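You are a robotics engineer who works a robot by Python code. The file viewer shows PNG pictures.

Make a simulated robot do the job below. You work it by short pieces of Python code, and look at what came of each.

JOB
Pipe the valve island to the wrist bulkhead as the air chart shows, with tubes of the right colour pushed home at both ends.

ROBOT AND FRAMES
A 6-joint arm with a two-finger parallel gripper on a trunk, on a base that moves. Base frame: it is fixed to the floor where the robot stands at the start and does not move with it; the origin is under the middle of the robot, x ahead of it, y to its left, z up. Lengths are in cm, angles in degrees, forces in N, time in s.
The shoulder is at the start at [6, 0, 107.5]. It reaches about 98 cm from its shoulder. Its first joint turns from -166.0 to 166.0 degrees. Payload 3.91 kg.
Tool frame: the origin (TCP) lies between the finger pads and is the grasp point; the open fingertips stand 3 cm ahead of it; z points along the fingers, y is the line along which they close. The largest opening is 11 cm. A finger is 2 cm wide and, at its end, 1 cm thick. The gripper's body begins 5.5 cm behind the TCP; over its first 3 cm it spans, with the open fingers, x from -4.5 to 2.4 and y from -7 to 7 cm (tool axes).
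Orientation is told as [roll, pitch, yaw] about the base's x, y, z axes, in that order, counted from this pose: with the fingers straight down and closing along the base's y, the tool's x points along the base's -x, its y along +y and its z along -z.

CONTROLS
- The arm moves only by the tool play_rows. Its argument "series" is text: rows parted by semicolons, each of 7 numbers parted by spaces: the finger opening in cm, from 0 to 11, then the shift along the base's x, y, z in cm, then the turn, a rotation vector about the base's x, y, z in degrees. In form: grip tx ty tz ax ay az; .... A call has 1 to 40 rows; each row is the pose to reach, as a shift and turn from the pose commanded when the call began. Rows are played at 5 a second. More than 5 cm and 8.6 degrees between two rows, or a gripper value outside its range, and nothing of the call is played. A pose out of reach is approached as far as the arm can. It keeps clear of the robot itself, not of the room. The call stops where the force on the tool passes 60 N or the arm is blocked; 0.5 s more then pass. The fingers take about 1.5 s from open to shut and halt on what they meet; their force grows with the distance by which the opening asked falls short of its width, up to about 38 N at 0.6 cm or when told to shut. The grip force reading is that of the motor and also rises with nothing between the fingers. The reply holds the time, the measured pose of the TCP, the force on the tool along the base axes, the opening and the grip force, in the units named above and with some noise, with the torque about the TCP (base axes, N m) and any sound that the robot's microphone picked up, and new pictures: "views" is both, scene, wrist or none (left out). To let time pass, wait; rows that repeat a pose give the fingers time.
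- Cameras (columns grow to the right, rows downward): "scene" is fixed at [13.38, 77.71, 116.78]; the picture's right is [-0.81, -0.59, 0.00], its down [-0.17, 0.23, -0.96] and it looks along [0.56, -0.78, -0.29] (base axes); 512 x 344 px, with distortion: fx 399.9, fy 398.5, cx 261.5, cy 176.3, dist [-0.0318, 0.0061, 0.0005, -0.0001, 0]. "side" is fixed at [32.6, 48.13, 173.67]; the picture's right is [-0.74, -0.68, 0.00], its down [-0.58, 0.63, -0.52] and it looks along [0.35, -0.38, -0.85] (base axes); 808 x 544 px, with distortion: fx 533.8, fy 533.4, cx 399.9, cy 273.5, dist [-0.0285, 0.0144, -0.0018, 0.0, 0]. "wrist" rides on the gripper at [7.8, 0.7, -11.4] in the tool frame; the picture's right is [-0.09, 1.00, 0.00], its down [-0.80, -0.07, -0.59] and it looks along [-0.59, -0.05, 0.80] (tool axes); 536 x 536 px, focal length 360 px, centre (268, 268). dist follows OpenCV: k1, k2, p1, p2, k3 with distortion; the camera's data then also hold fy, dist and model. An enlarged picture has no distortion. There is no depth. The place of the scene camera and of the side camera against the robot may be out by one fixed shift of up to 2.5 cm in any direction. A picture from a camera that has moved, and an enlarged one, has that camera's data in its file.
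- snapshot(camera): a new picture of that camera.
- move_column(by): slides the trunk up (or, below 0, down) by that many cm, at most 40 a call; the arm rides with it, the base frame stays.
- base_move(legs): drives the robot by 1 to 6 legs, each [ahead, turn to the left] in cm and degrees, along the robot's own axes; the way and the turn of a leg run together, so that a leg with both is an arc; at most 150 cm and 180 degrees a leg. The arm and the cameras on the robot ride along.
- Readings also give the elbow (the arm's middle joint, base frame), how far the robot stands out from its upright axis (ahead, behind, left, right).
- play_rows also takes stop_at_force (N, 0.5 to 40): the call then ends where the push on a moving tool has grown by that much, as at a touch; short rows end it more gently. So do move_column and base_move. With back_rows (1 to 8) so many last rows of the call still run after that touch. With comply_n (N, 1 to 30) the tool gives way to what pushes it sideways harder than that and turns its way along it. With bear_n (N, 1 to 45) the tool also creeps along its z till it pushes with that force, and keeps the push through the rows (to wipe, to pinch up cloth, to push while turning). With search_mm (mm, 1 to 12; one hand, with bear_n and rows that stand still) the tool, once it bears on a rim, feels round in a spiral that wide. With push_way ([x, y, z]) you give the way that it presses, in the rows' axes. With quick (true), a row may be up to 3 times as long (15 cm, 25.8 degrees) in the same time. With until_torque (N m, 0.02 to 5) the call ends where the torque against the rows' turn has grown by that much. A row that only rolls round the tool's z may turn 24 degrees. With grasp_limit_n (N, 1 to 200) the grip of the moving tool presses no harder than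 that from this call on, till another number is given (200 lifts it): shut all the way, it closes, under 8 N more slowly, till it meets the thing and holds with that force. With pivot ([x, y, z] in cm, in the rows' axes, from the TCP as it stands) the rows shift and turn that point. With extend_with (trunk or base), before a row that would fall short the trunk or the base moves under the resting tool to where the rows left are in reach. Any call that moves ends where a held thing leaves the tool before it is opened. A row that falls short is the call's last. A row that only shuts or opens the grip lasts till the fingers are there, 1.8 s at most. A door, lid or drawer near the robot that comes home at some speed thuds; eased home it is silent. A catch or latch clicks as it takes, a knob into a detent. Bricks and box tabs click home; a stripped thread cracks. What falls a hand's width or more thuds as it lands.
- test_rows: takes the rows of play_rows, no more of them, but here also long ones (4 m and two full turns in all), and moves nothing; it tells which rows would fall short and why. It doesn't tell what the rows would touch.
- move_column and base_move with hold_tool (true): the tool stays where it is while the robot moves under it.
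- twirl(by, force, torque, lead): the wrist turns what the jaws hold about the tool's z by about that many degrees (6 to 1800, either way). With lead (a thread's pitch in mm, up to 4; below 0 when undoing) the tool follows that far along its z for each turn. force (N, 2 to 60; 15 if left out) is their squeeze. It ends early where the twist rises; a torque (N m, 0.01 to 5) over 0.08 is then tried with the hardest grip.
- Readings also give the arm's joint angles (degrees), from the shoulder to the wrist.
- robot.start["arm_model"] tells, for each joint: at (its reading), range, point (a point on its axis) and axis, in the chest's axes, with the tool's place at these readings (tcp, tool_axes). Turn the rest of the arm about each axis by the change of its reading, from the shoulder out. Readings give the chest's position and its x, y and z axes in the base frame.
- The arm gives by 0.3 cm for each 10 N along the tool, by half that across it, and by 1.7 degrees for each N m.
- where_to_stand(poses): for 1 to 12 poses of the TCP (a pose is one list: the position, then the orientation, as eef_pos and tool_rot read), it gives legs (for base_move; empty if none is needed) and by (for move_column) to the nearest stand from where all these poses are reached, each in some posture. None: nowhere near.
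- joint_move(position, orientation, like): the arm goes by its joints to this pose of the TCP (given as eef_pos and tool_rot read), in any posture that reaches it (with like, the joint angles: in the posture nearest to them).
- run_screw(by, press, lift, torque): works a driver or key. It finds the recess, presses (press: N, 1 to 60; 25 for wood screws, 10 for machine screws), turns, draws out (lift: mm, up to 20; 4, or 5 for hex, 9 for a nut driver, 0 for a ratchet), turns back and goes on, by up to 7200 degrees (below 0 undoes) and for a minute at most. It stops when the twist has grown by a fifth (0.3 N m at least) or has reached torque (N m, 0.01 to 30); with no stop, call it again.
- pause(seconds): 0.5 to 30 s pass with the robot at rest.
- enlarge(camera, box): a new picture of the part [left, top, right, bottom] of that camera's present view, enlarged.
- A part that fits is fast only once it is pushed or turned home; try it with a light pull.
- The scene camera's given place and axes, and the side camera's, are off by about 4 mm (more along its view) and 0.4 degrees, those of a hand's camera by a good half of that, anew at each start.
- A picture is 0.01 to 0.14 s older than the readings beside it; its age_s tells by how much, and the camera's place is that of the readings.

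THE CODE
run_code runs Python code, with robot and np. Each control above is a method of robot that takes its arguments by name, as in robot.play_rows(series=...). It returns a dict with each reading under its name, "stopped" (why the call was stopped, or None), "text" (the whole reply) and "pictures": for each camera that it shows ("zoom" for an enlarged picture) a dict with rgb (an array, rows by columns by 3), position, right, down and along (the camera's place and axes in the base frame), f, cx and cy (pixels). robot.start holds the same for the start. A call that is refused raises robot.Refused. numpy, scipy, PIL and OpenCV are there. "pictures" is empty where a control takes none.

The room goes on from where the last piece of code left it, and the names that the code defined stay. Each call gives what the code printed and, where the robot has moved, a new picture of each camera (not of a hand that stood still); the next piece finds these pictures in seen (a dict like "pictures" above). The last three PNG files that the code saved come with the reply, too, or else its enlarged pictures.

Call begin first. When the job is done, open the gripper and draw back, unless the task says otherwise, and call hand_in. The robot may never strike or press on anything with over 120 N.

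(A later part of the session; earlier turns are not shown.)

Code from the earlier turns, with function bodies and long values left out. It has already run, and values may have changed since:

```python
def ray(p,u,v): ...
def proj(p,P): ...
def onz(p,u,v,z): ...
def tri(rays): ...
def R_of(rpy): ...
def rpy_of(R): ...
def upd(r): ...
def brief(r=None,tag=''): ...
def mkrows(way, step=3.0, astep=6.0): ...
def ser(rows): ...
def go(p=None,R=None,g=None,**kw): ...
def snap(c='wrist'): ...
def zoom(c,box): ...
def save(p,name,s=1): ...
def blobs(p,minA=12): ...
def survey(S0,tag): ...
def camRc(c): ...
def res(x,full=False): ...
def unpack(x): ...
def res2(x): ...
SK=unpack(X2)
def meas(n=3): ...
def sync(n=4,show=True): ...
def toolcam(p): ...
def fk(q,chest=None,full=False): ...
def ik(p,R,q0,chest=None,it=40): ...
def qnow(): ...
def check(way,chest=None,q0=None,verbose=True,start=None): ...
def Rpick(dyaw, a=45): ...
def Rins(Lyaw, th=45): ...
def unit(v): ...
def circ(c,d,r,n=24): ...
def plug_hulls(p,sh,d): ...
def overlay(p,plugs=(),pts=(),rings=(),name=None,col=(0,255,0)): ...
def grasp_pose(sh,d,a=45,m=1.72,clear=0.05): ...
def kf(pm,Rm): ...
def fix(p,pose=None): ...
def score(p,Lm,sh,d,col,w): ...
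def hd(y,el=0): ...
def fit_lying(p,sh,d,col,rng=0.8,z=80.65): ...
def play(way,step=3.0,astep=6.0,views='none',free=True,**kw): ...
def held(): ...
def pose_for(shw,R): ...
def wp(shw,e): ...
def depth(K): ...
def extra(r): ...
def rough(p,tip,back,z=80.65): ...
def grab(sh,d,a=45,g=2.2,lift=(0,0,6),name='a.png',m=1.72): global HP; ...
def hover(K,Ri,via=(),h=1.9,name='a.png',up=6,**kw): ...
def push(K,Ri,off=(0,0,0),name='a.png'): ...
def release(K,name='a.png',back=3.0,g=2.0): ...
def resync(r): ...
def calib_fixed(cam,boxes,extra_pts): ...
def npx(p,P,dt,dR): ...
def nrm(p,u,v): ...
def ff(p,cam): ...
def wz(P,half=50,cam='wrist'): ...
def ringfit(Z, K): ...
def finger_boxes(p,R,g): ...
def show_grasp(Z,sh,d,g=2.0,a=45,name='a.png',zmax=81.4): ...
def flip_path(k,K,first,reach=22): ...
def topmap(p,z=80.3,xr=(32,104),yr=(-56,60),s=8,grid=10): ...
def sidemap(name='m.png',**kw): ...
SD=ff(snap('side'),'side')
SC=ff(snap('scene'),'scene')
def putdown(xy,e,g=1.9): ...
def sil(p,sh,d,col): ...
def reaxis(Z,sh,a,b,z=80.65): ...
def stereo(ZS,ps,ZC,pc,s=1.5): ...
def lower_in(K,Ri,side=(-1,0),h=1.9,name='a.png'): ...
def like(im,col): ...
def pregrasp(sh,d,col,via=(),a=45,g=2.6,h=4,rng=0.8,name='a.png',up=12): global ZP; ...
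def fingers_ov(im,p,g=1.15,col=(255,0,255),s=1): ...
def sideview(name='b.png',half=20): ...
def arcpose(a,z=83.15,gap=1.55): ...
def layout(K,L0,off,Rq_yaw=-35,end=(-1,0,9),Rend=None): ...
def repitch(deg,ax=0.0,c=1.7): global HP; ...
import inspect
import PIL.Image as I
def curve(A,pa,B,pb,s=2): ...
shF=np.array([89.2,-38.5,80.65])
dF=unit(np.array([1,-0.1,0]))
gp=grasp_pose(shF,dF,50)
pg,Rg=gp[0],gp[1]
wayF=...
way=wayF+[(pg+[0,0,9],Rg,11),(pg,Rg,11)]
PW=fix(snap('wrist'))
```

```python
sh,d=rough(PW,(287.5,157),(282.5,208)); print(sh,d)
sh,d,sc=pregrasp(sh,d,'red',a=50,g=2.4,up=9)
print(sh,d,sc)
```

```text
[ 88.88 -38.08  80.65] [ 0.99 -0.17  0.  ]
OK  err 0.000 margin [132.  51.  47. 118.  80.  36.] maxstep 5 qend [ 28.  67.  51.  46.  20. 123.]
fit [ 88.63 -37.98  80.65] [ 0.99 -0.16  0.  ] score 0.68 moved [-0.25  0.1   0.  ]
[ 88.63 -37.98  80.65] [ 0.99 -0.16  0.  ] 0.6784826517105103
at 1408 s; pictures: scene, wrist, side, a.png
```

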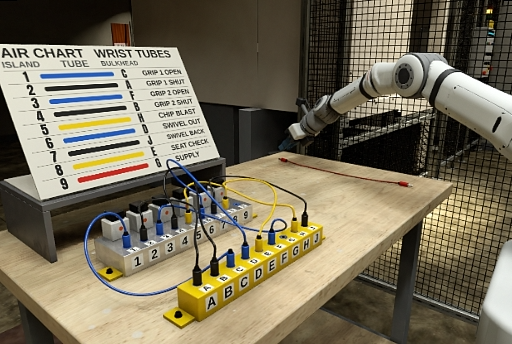

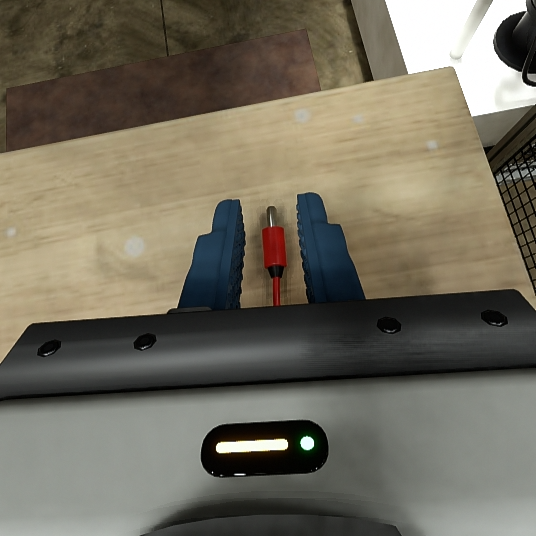

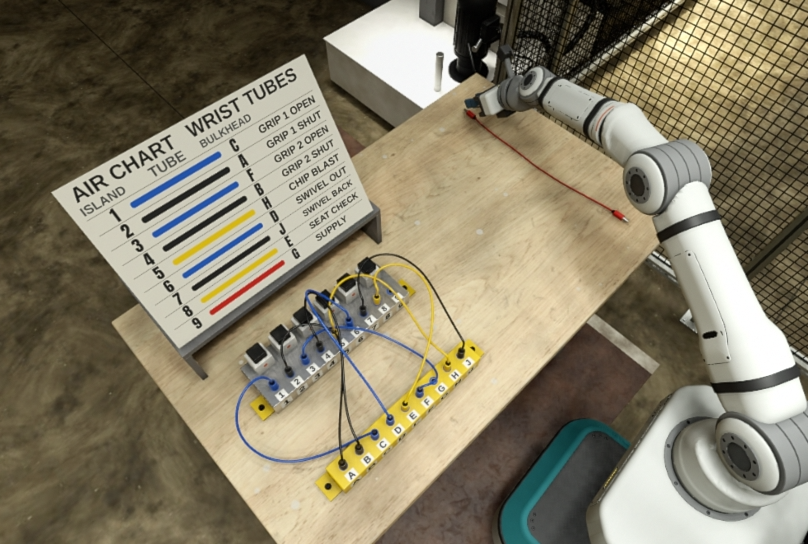

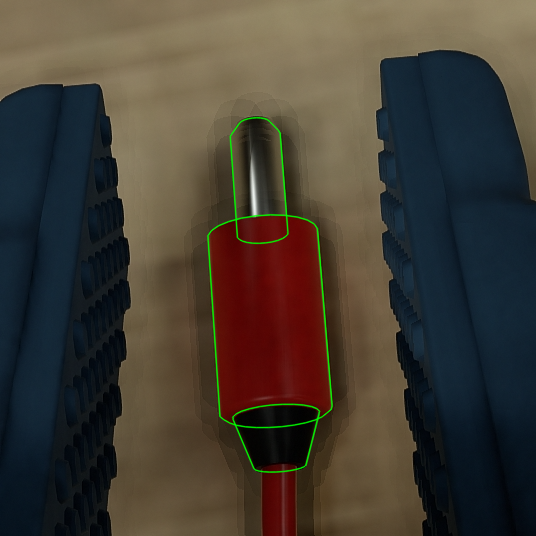

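```python
grab(sh,d,a=50,g=2.1,lift=(-2,0,8),m=1.7,name='a.png')
print(held())
```

```text
grip 1.09 37.8 [-0.3, -0.8, 1.7]
lifted 1.09 [0.3, 0.0, -0.2] None (array([0.59, 0.  , 3.93]), array([0.64, 0.  , 0.77]))
(array([ 86.67, -37.99,  88.64]), array([ 0.99, -0.16, -0.  ]))
at 1414 s; pictures: scene, wrist, side, a.png
```

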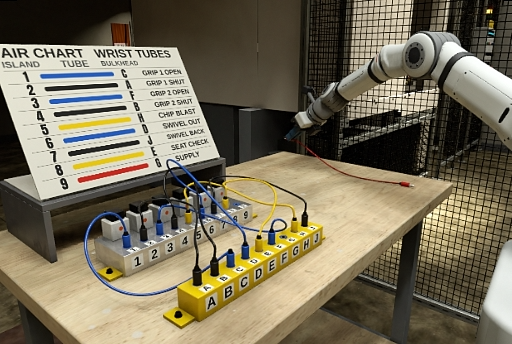

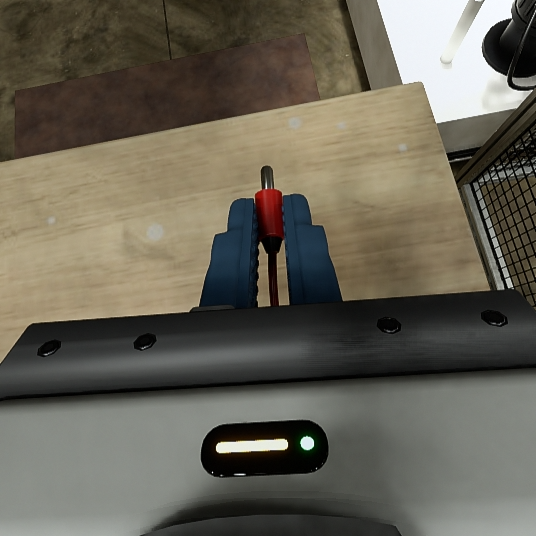

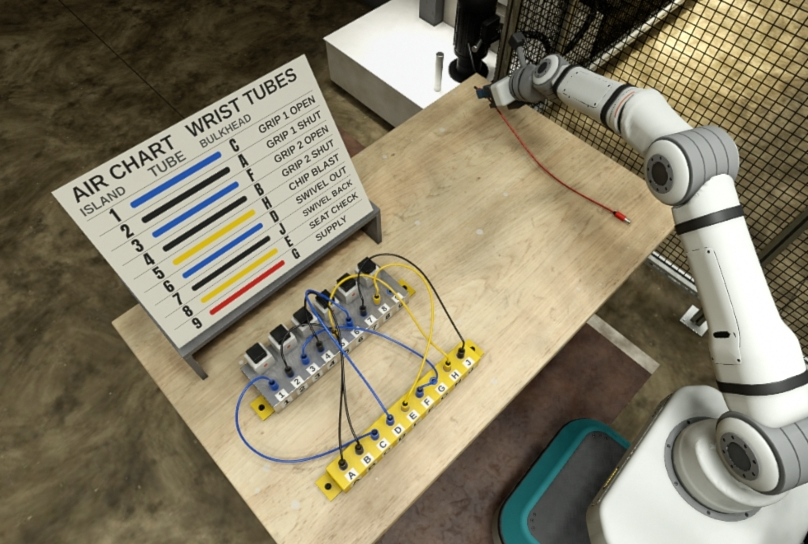

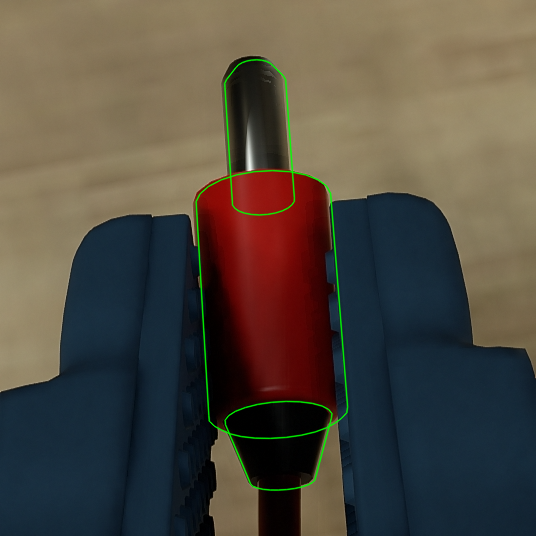

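```python
way=[wp([78,-35,98],[0,30,-178]),wp([64,-31,108],[0,5,-150]),wp([54,-25,116],[0,-20,-100]),wp([50,-18,120.5],[0,-38,-55]),wp([48,-14,120.5],R_of([0,-40,-35]))]
for k in range(1,len(way)+1): ok,q=check(way[:k])
if ok:
    r=play(way,step=2.0,astep=5); brief()
```

```text
OK  err 0.000 margin [133.  61.  52. 122.  60.  33.] maxstep 5 qend [ 31.  47.  54.  19.  55. 139.]
OK  err 0.000 margin [133.  61.  48. 122.  25.  33.] maxstep 5 qend [ 30.  38.  50.   4.  90. 120.]
OK  err 0.000 margin [133.  61.  48. 122.  24.  33.] maxstep 5 qend [ 19.  17.  72. -20.  88.  81.]
OK  err 0.000 margin [133.  61.  48. 122.  24.  33.] maxstep 5 qend [  9.  -7.  99. -30.  63.  53.]
OK  err 0.000 margin [133.  61.  39. 122.  24.  33.] maxstep 5 qend [ 10. -16. 108. -20.  53.  32.]
 t 1423.5 p [46.42, -12.9, 123.93] rot [0.2, -39.9, -35.0] F [0.6, -0.6, 0.2] T [-0.04, 0.04, 0.01] g 1.14 38.2 J [10.2, -15.7, 0.0, 107.5, -19.5, 52.7, 31.6]   []
at 1424 s; pictures: scene, wrist, side
```

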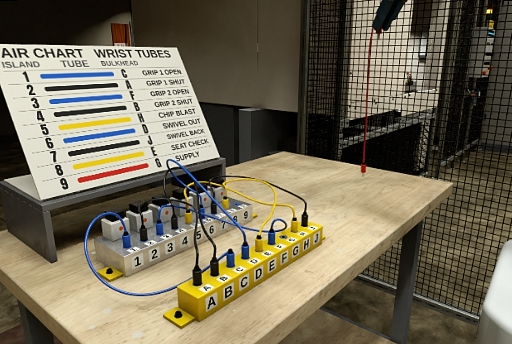

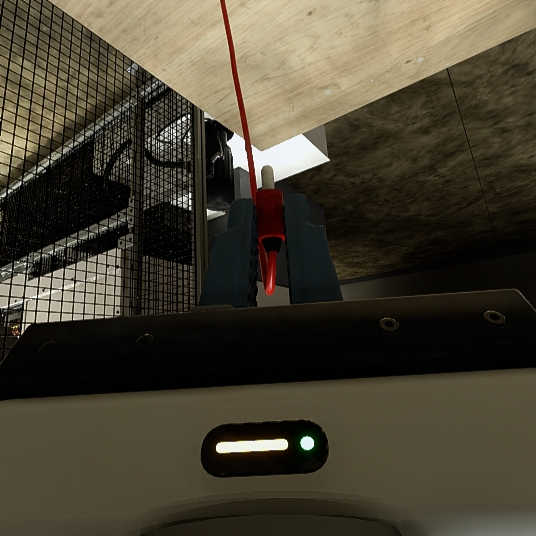

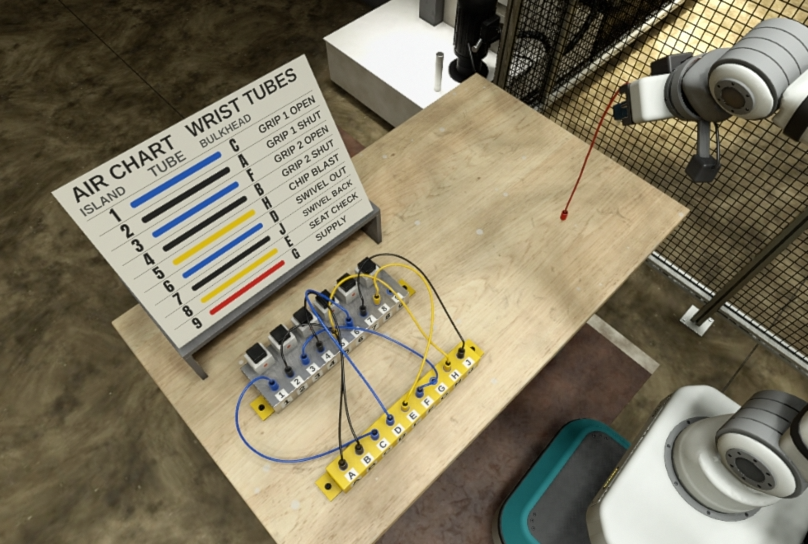

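```python
tip=tri([ray(SC,363,176),ray(SD,563,219)]); print(tip)
tip=np.array(tip[0] if isinstance(tip,tuple) else tip)
off=tip-held()[0]; print(off)
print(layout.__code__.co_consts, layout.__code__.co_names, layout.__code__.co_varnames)
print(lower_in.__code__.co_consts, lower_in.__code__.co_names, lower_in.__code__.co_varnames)
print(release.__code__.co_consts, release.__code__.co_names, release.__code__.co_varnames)
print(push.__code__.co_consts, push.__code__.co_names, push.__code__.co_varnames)
```

```text
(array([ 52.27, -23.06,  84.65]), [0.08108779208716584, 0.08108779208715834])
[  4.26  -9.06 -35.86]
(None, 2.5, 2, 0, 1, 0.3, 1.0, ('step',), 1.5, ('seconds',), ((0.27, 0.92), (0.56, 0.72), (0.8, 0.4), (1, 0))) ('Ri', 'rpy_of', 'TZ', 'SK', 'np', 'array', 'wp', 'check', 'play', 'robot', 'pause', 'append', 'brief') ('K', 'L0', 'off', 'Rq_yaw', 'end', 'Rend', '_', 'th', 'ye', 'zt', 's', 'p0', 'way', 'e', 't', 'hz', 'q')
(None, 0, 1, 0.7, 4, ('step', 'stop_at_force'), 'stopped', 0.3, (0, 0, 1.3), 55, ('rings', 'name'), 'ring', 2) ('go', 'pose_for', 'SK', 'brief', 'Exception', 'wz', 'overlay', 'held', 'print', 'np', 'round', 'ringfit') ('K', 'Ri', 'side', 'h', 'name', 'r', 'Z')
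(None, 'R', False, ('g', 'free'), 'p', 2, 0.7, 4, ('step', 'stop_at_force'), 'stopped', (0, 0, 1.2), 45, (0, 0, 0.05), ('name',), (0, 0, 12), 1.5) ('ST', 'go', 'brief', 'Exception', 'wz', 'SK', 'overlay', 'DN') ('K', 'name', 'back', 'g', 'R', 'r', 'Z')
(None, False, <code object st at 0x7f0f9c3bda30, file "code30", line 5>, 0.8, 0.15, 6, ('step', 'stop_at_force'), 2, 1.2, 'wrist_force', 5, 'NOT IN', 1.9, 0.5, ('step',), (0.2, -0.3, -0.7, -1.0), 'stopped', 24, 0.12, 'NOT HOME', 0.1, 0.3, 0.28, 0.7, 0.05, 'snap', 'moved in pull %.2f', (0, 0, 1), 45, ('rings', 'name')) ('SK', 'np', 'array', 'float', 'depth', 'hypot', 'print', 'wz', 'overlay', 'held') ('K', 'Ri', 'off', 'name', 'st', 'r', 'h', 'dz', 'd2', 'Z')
at 1424 s; pictures: none, as the robot has not moved
```

```python
robot.pause(seconds=3)
def redtip():
    out=[]
    for cam,C in (('scene',SC),('side',SD)):
        im=snap(cam)['rgb'].astype(int)
        m=(im[...,0]>90)&(im[...,0]>2.2*im[...,1])&(im[...,0]>2.2*im[...,2])
        if cam=='scene': m[:,:320]=0; m[:,400:]=0
        else: m[:,:500]=0; m[:,640:]=0; m[300:]=0
        ys,xs=np.nonzero(m); k=ys>=ys.max()-5
        out.append((xs[k].mean(),ys[k].mean()))
    return out,tri([ray(SC,*out[0]),ray(SD,*out[1])])
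for i in range(3):
    print(redtip()); robot.pause(seconds=0.5)
```

```text
([(np.float64(358.84615384615387), np.float64(176.23076923076923)), (np.float64(552.3666666666667), np.float64(236.26666666666668))], (array([ 51.  , -16.77,  86.3 ]), [0.0022015411486151154, 0.002201541148619434]))
([(np.float64(358.84615384615387), np.float64(176.23076923076923)), (np.float64(552.3666666666667), np.float64(236.26666666666668))], (array([ 51.  , -16.77,  86.3 ]), [0.0022015411486151154, 0.002201541148619434]))
([(np.float64(358.9259259259259), np.float64(176.25925925925927)), (np.float64(552.3666666666667), np.float64(236.4))], (array([ 50.98, -16.75,  86.3 ]), [0.004627453771288288, 0.004627453771278248]))
at 1433 s; pictures: scene, wrist, side
```

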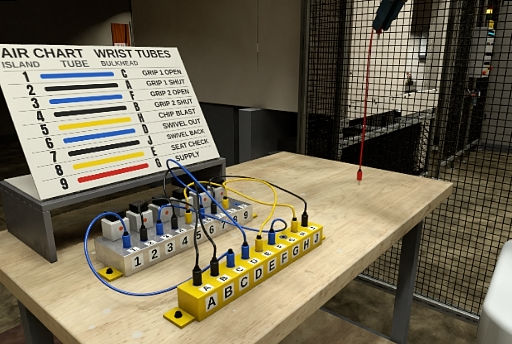

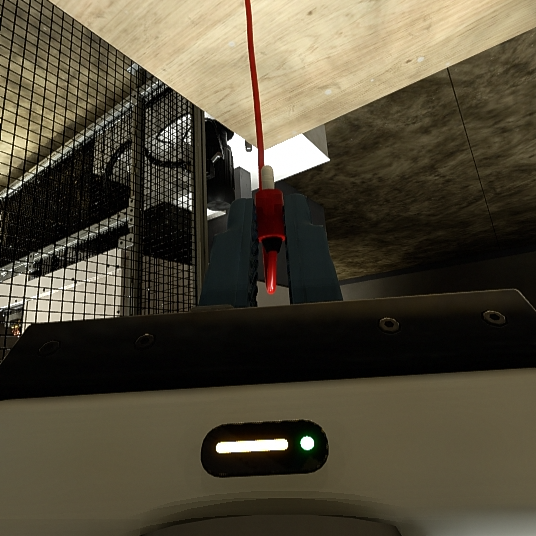

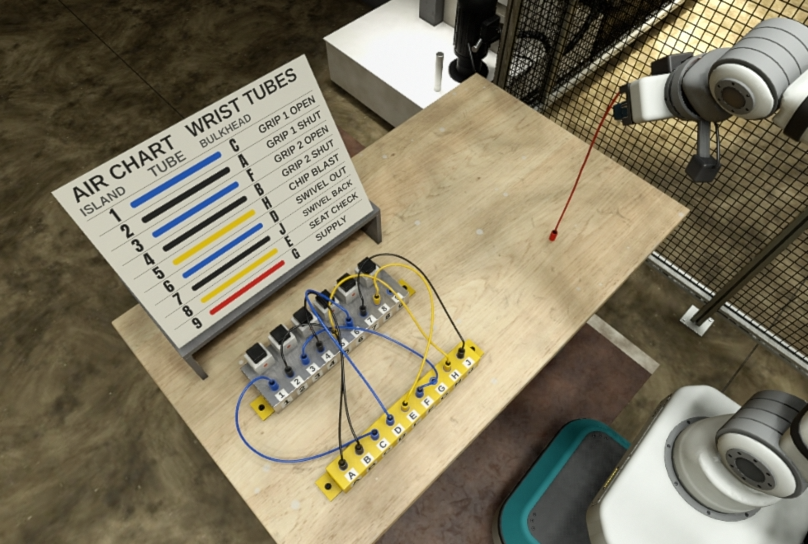

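```python
R9=R_of([0,-40,18])
layout('9' if '9' in SK else 9,np.array([53,-19.]),np.array([3,-2.8,-34.2]),end=(-2.0,-1.2,11),Rend=R9)
print(held())
```

```text
OK  err 0.000 margin [151.  68.  37. 144.  62. 140.] maxstep 2 qend [ 13. -12. 110. -20.  46.  31.]
OK  err 0.000 margin [151.  72.  31.  37.  69.  39.] maxstep 24 qend [ -10.   29.  116.  127.    6. -133.]
 t 1442.7 p [62.97, 11.04, 98.39] rot [-0.4, -39.9, 18.1] F [0.4, -0.1, 0.2] T [-0.02, 0.0, -0.03] g 1.14 37.7 J [-9.0, 15.2, 0.0, 114.8, 28.1, 11.6, -34.5]   []
(array([64.97, 11.63, 95.  ]), array([ 0., -0., -1.]))
at 1443 s; pictures: scene, wrist, side
```

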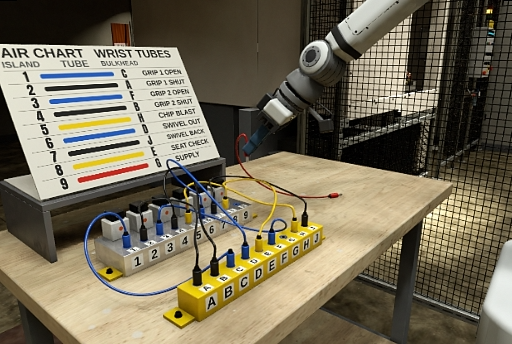

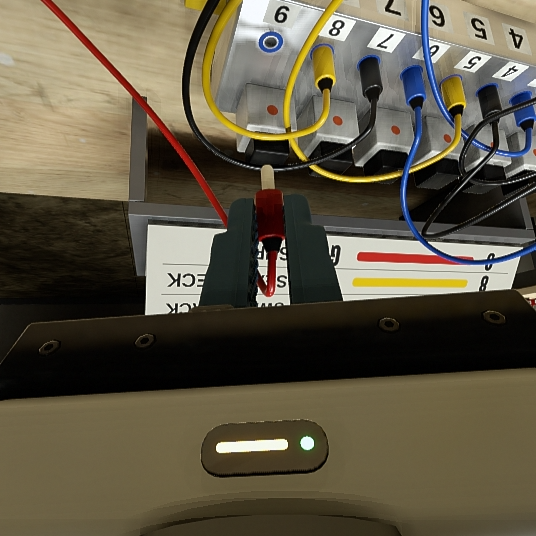

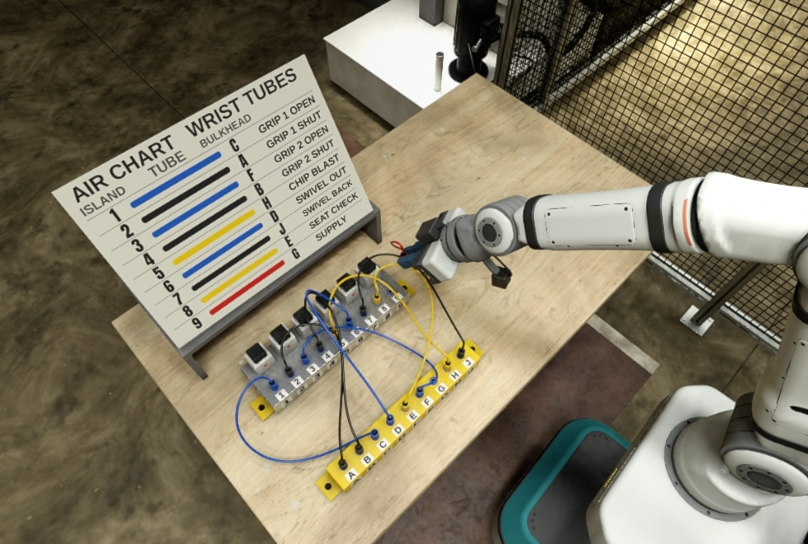

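```python
K9='9' if '9' in SK else 9
for yaw in (18,25,30,35):
    R_=R_of([0,-40,yaw]); print(yaw)
    w=[wp(SK[K9]+np.array([-2,-1.2,11]),R_),wp(SK[K9]+np.array([-1.2,-1.1,6]),R_),wp(SK[K9]+np.array([-0.8,-1.0,1.9]),R_),wp(SK[K9]+np.array([0,0,1.9]),R_),wp(SK[K9]+np.array([0,0,-0.5]),R_)]
    for k in (1,2,3,5): check(w[:k])
```

```text
18
OK  err 0.000 margin [155.  99.  32. 134. 103. 136.] maxstep 2 qend [ -9.  15. 115.  30.  12. -36.]
OK  err 0.000 margin [155.  97.  31. 104. 103. 105.] maxstep 14 qend [ -9.  21. 116.  60.   7. -67.]
OK  err 0.000 margin [155.  93.  30.  54. 103.  55.] maxstep 18 qend [  -9.   25.  117.  110.    6. -117.]
OK  err 0.000 margin [154.  89.  30.  32. 103.  34.] maxstep 18 qend [ -10.   29.  116.  132.    7. -138.]
25
OK  err 0.000 margin [155.  99.  32. 118.  99. 113.] maxstep 15 qend [ -7.  16. 114.  46.  16. -59.]
OK  err 0.000 margin [155.  97.  32.  96.  99.  90.] maxstep 15 qend [ -7.  21. 115.  68.  13. -82.]
OK  err 0.000 margin [155.  92.  31.  71.  99.  65.] maxstep 15 qend [  -7.   26.  116.   93.   12. -107.]
OK  err 0.000 margin [155.  89.  31.  58.  99.  52.] maxstep 15 qend [  -8.   29.  115.  106.   11. -120.]
30
OK  err 0.000 margin [155.  99.  32. 113.  95. 103.] maxstep 13 qend [ -5.  17. 113.  51.  20. -69.]
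OK  err 0.000 margin [155.  96.  32.  96.  95.  85.] maxstep 13 qend [ -5.  22. 114.  68.  17. -87.]
OK  err 0.000 margin [155.  92.  32.  78.  95.  66.] maxstep 13 qend [  -5.   26.  115.   86.   16. -106.]
OK  err 0.000 margin [155.  88.  32.  68.  95.  57.] maxstep 13 qend [  -6.   30.  114.   96.   15. -115.]
35
OK  err 0.000 margin [155.  99.  32. 110.  91.  96.] maxstep 14 qend [ -4.  17. 112.  54.  24. -76.]
OK  err 0.000 margin [155.  95.  32.  97.  91.  81.] maxstep 14 qend [ -4.  23. 113.  67.  21. -91.]
OK  err 0.000 margin [155.  91.  32.  83.  91.  67.] maxstep 14 qend [  -4.   27.  114.   81.   20. -105.]
OK  err 0.000 margin [155.  87.  32.  76.  91.  60.] maxstep 14 qend [  -5.   31.  113.   88.   19. -112.]
at 1443 s; pictures: none, as the robot has not moved
```

```python
R9=R_of([0,-40,29])
r=play([wp(SK[K9]+np.array([-2,-1.3,11]),R9)],step=1.0,astep=3)
r=play([wp(SK[K9]+np.array([-1.5,-1.4,8]),R9),wp(SK[K9]+np.array([-1.3,-1.4,3.5]),R9)],step=0.6,stop_at_force=4); brief()
Z=wz(SK[K9]+np.array([0,0,1.5]),110,'wrist'); overlay(Z,[held()],rings=[SK[K9]],name='a.png')
```

```text
t 1449.8 p [63.8, 10.43, 90.85] rot [0.2, -40.0, 28.6] F [0.6, -0.2, -0.2] T [0.01, -0.01, 0.0] g 1.14 38.3 J [-5.0, 23.9, 0.0, 116.0, 80.1, 15.3, -98.3]   []
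at 1450 s; pictures: scene, wrist, side, a.png
```

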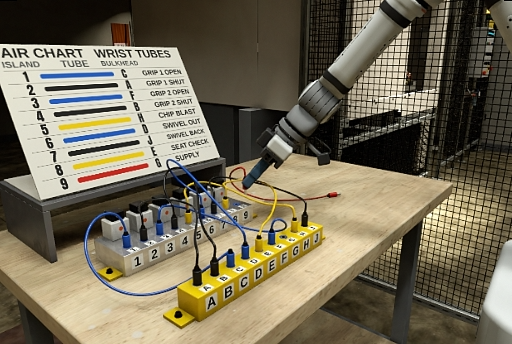

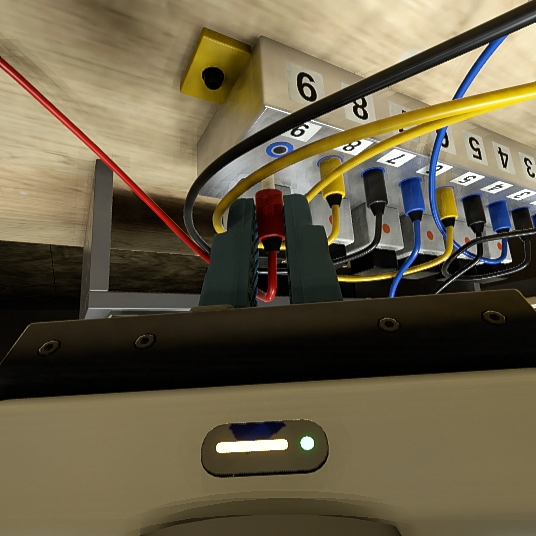

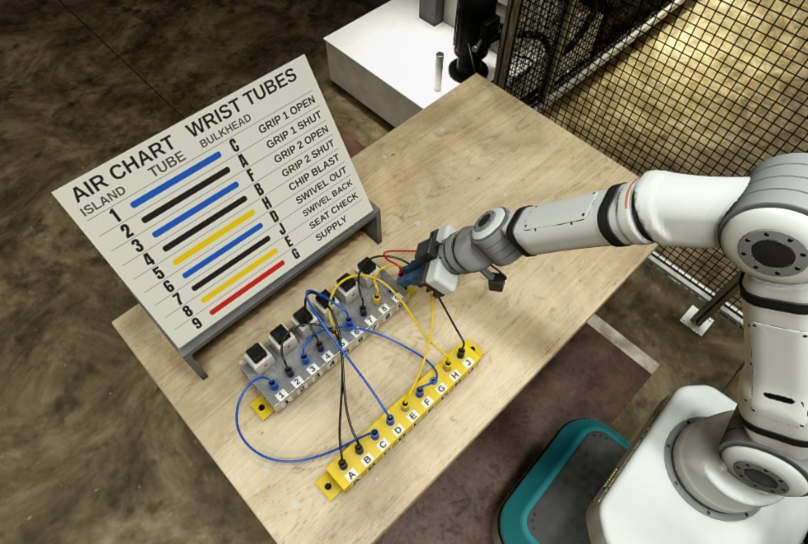

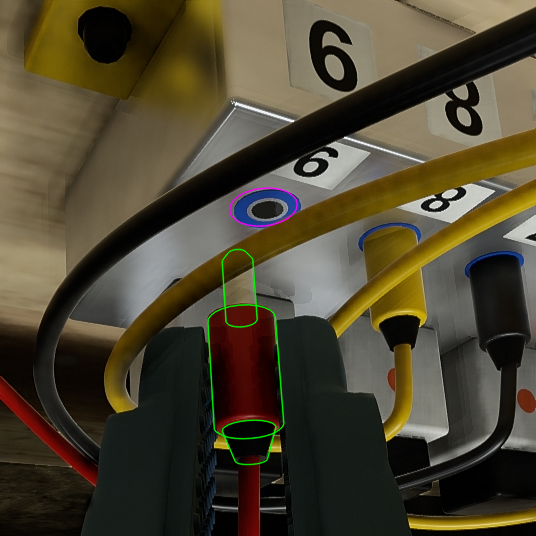

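```python
lower_in(K9,R9,(-0.9,-1.1))
```

```text
t 1452.3 p [65.28, 11.82, 89.38] rot [0.1, -40.0, 28.7] F [-0.2, -0.8, 0.7] T [0.0, -0.04, -0.06] g 1.14 37.9 J [-6.6, 27.0, 0.0, 113.8, 84.1, 14.1, -101.2]   []
ring [ 1.    0.1  -0.02]
at 1452 s; pictures: scene, wrist, side, a.png
```

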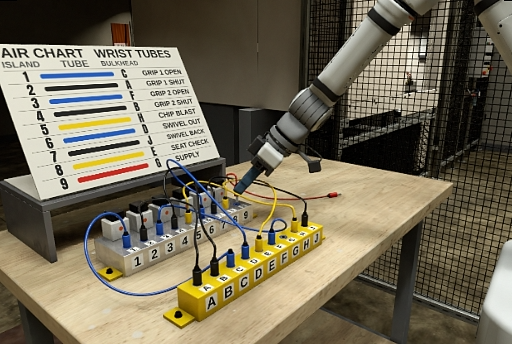

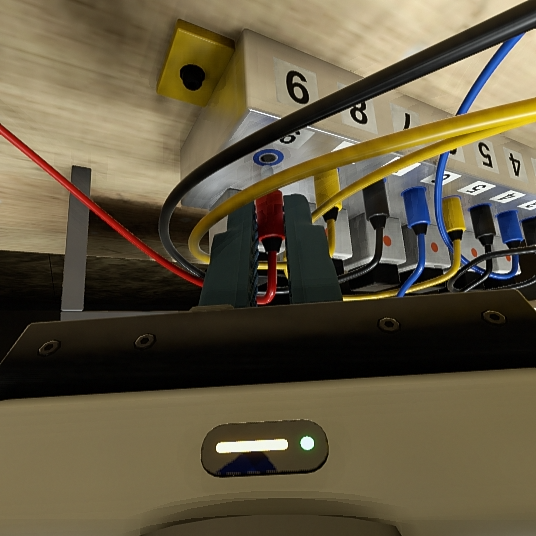

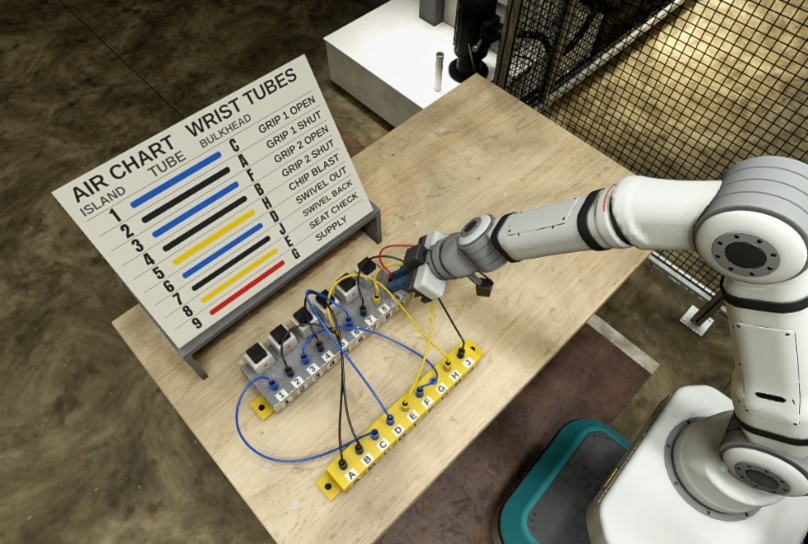

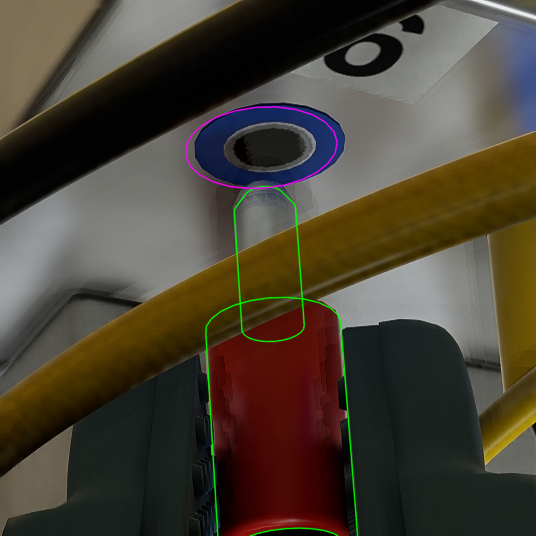

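```python
ok=push(K9,R9,off=R9[:,1]*0.1); print(ok)
```

```text
0.80 [-0.03  0.14  0.99] [1.5, 1.5, 4.0] None []
 0.20 [0.04 0.08 0.54] [0.7, 1.4, 7.4] None []
 -0.30 [0.16 0.11 0.12] [-0.1, 0.5, 10.3] None []
 -0.70 [-0.05  0.14  0.07] [0.6, 1.4, 14.5] None ['heard: snap']
 -1.00 [-0.04  0.15  0.07] [-0.3, 0.1, 19.0] None []
 0.35 [-0.01  0.11 -0.03] [1.7, 2.4, -7.6] None []
 -0.63 [0.08 0.1  0.08] [0.1, 2.6, 11.3] None []
 0.02 [0.08 0.11 0.07] [1.1, 1.6, -0.4] None []
snap True moved in pull -0.10
True
at 1462 s; pictures: scene, wrist, side, a.png
```

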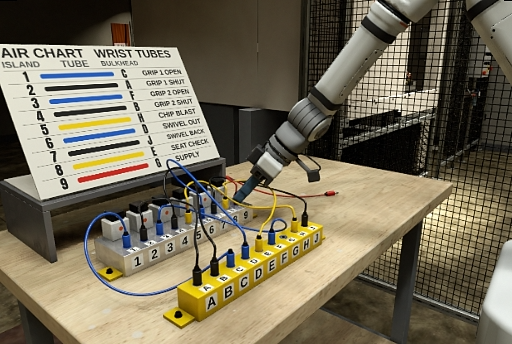

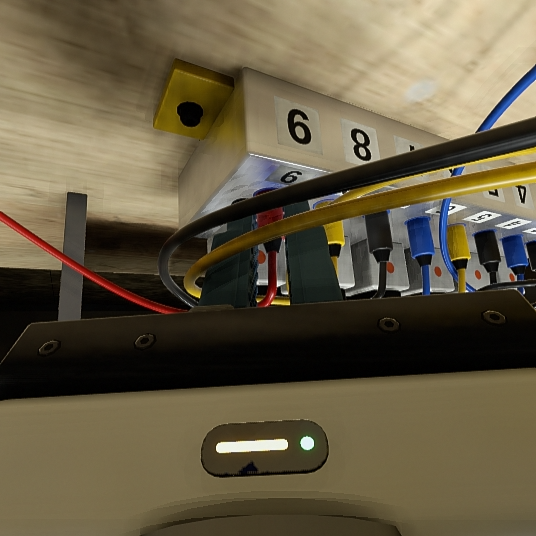

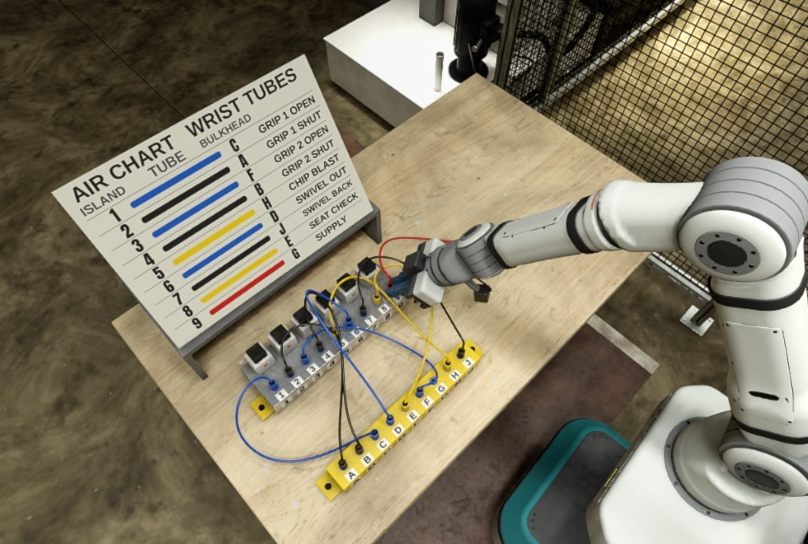

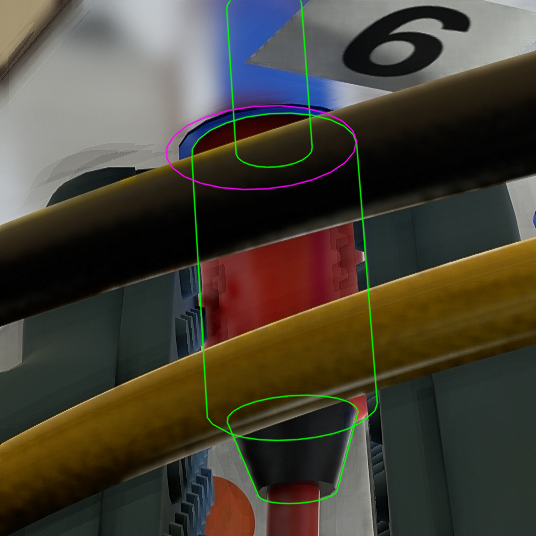

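```python
release(K9,'b.png',back=3.5,g=1.9)
print(check([(np.array([54,-4,104.]),R_of([0,-10,20]),2),(np.array([54,-14,100.]),R_of([0,5,0]),11)]))
```

```text
t 1474.6 p [62.08, 10.24, 103.6] rot [0.2, -40.0, 28.7] F [0.0, 0.4, 0.4] T [-0.01, 0.04, -0.02] g 1.93 0.0 J [-5.0, 11.0, 0.0, 111.5, 38.5, 24.8, -54.4]   []
OK  err 0.000 margin [148.  92.  36. 126.  47. 118.] maxstep 7 qend [ 16.  20.  97.  -1.  68. -15.]
(np.True_, array([ 15.79,  19.6 ,  97.41,  -1.48,  67.82, -15.18]))
at 1475 s; pictures: scene, wrist, side, b.png
```

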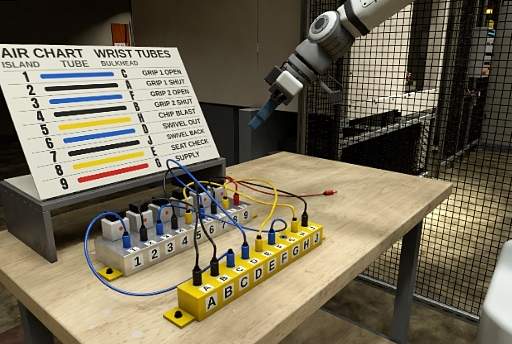

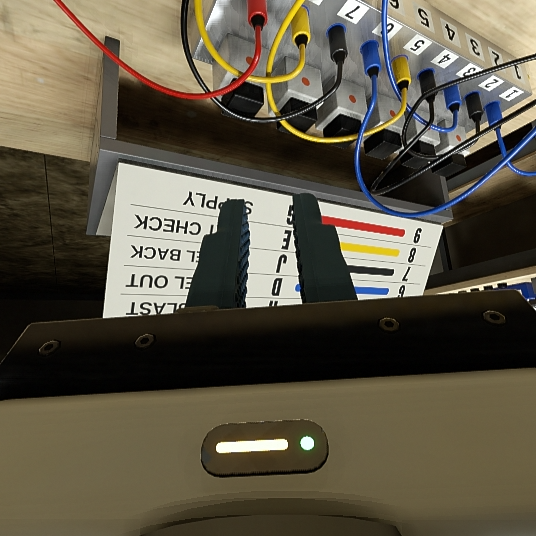

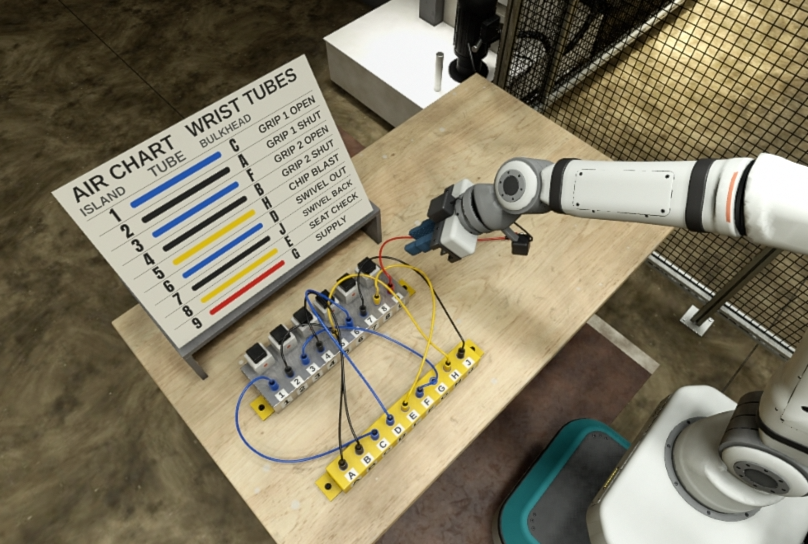

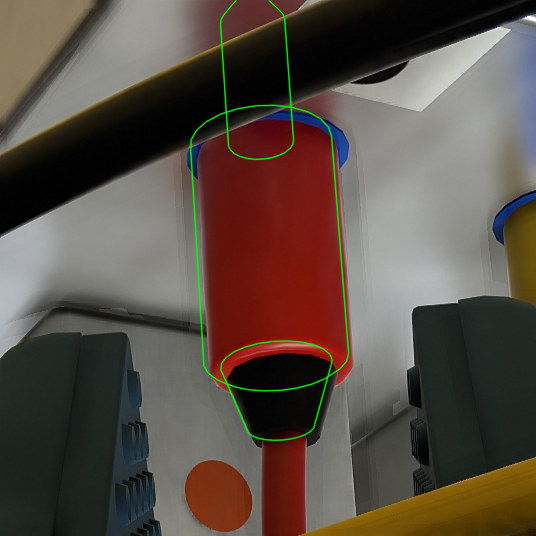

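```python
r=play([(np.array([52,14,104.]),R_of([0,-10,5]),11),(np.array([50,26,100.]),R_of([-10,10,0]),11)]); 
V1=fix(snap('wrist')); Z1=wz(SK['G']+np.array([1,0,2]),130,'wrist'); I.fromarray(Z1['rgb']).resize((1072,1072),I.LANCZOS).save('a.png')
r=play([(np.array([50,14,100.]),R_of([12,10,0]),11)]); 
V2=fix(snap('wrist')); Z2=wz(SK['G']+np.array([1,0,2]),130,'wrist'); I.fromarray(Z2['rgb']).resize((1072,1072),I.LANCZOS).save('b.png')
```

```text
at 1479 s; pictures: scene, wrist, side, a.png, b.png
```

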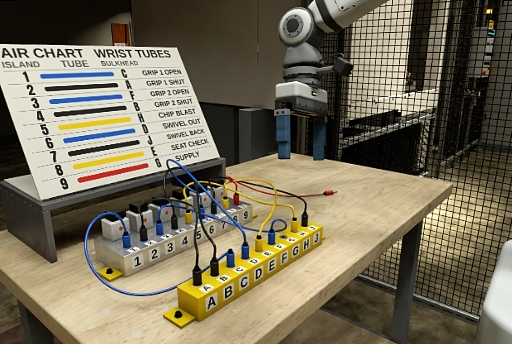

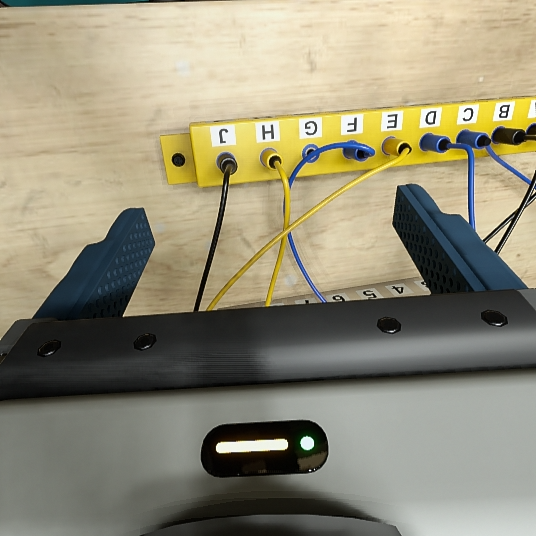

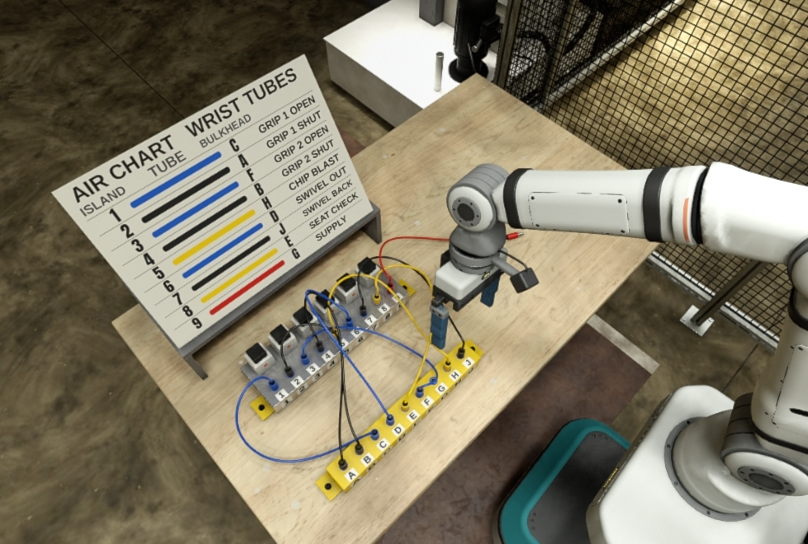

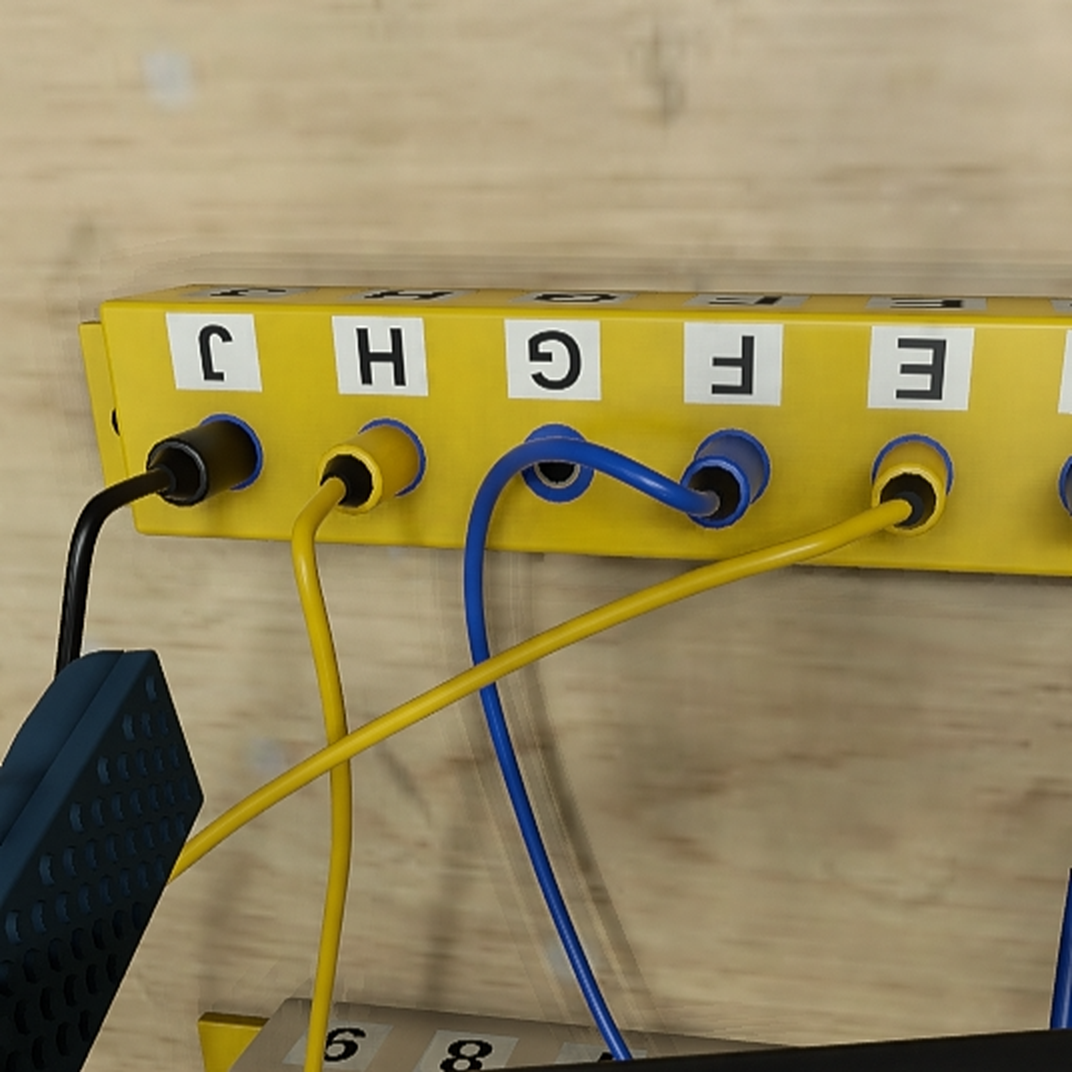

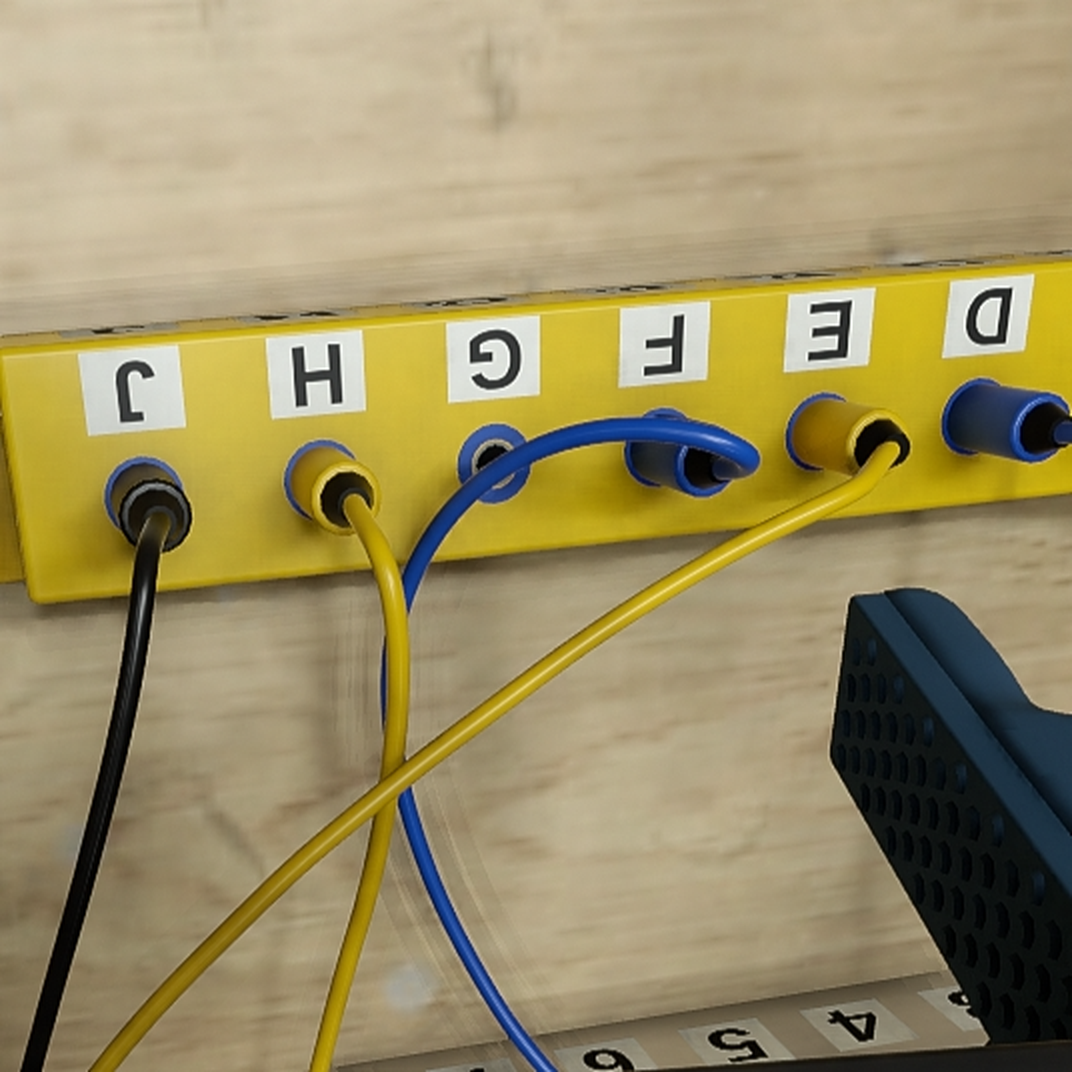

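```python
print('t3'); C3=curve(Z1,[(712,503),(660,485),(610,460),(560,448),(515,460),(487,495),(474,550),(474,620),(487,700),(510,780),(540,870),(580,970),(620,1055)],Z2,[(725,468),(748,458),(700,432),(630,428),(560,440),(490,472),(435,535),(400,610),(388,700),(402,790),(440,900),(490,995),(550,1070)])
print('t8'); C8=curve(Z1,[(905,510),(820,545),(700,580),(590,625),(480,675),(345,750),(250,820),(180,872)],Z2,[(890,450),(850,492),(740,545),(620,618),(510,695),(400,778),(270,890),(150,1010),(100,1070)])
# low side view of G
Zs=wz(SK['G']+np.array([0,0,2]),30,'scene'); I.fromarray(Zs['rgb']).save('a.png')
```

```text
t3
[49.7 24.2 86.6] 0.06
[49.  23.6 88.2] 0.0
[48.6 22.9 88.4] 0.0
[48.4 21.9 88. ] 0.0
[48.2 21.8 90.2] 0.0
[49.7 19.7 85.2] 0.0
[51.  19.  84.2] 0.01
[52.7 18.5 83.4] 0.0
[54.6 18.4 82.8] 0.02
[56.6 18.6 82.5] 0.01
[58.9 19.1 82.5] 0.02
[61.3 19.9 82.9] 0.02
[63.2 20.9 83.7] 0.01
t8
[50.  27.5 86.3] 0.0
[50.3 26.2 87.5] 0.0
[50.8 24.1 87.6] 0.0
[51.5 22.1 87.7] 0.0
[52.4 20.1 88. ] 0.0
[53.8 17.3 88.1] 0.0
[55.3 15.  87.9] 0.0
[56.4 13.3 88.1] 0.0
at 1479 s; pictures: a.png
```

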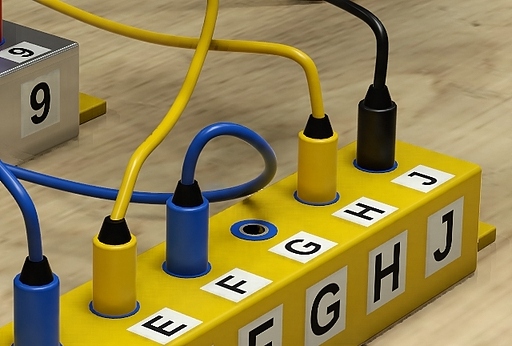

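```python
Rv=R_of([0,0,-3.63])
print(check([(np.array([45.5,21.1,98.]),Rv,0),(np.array([45.5,21.1,87.4]),Rv,0),(np.array([50.6,20.9,87.4]),Rv,0)]))
r=go([45.5,21.1,98],Rv,0.0); robot.pause(seconds=0.6)
r=go([45.5,21.1,87.45],Rv,step=1.0,stop_at_force=4); brief()
r=go([50.6,20.9,87.45],Rv,step=0.4,stop_at_force=3); brief()
Zs=wz(SK['G']+np.array([0,0,2]),35,'scene'); I.fromarray(Zs['rgb']).save('a.png')
Zs=wz(SK['G']+np.array([0,0,2]),50,'side'); I.fromarray(Zs['rgb']).save('b.png')
```

```text
OK  err 0.000 margin [136.  92.  28. 149.  47. 140.] maxstep 6 qend [-25.  26. 110.  -0.  44.  29.]
(np.True_, array([-25.07,  25.61, 110.33,  -0.  ,  44.04,  28.7 ]))
 t 1485.8 p [45.57, 21.01, 87.33] rot [-0.1, 0.0, -3.6] F [-0.1, -0.6, -0.3] T [-0.01, 0.0, 0.05] g 0.01 25.7 J [-28.1, 20.8, 0.0, 118.5, -0.1, 40.8, 31.8]   []
 t 1488.8 p [50.56, 20.9, 87.56] rot [-0.1, 0.1, -3.5] F [-2.3, -0.3, -0.4] T [0.0, 0.03, 0.02] g 0.01 25.6 J [-25.2, 25.7, 0.0, 110.2, -0.1, 44.2, 28.8]   []
at 1489 s; pictures: scene, wrist, side, a.png, b.png
```

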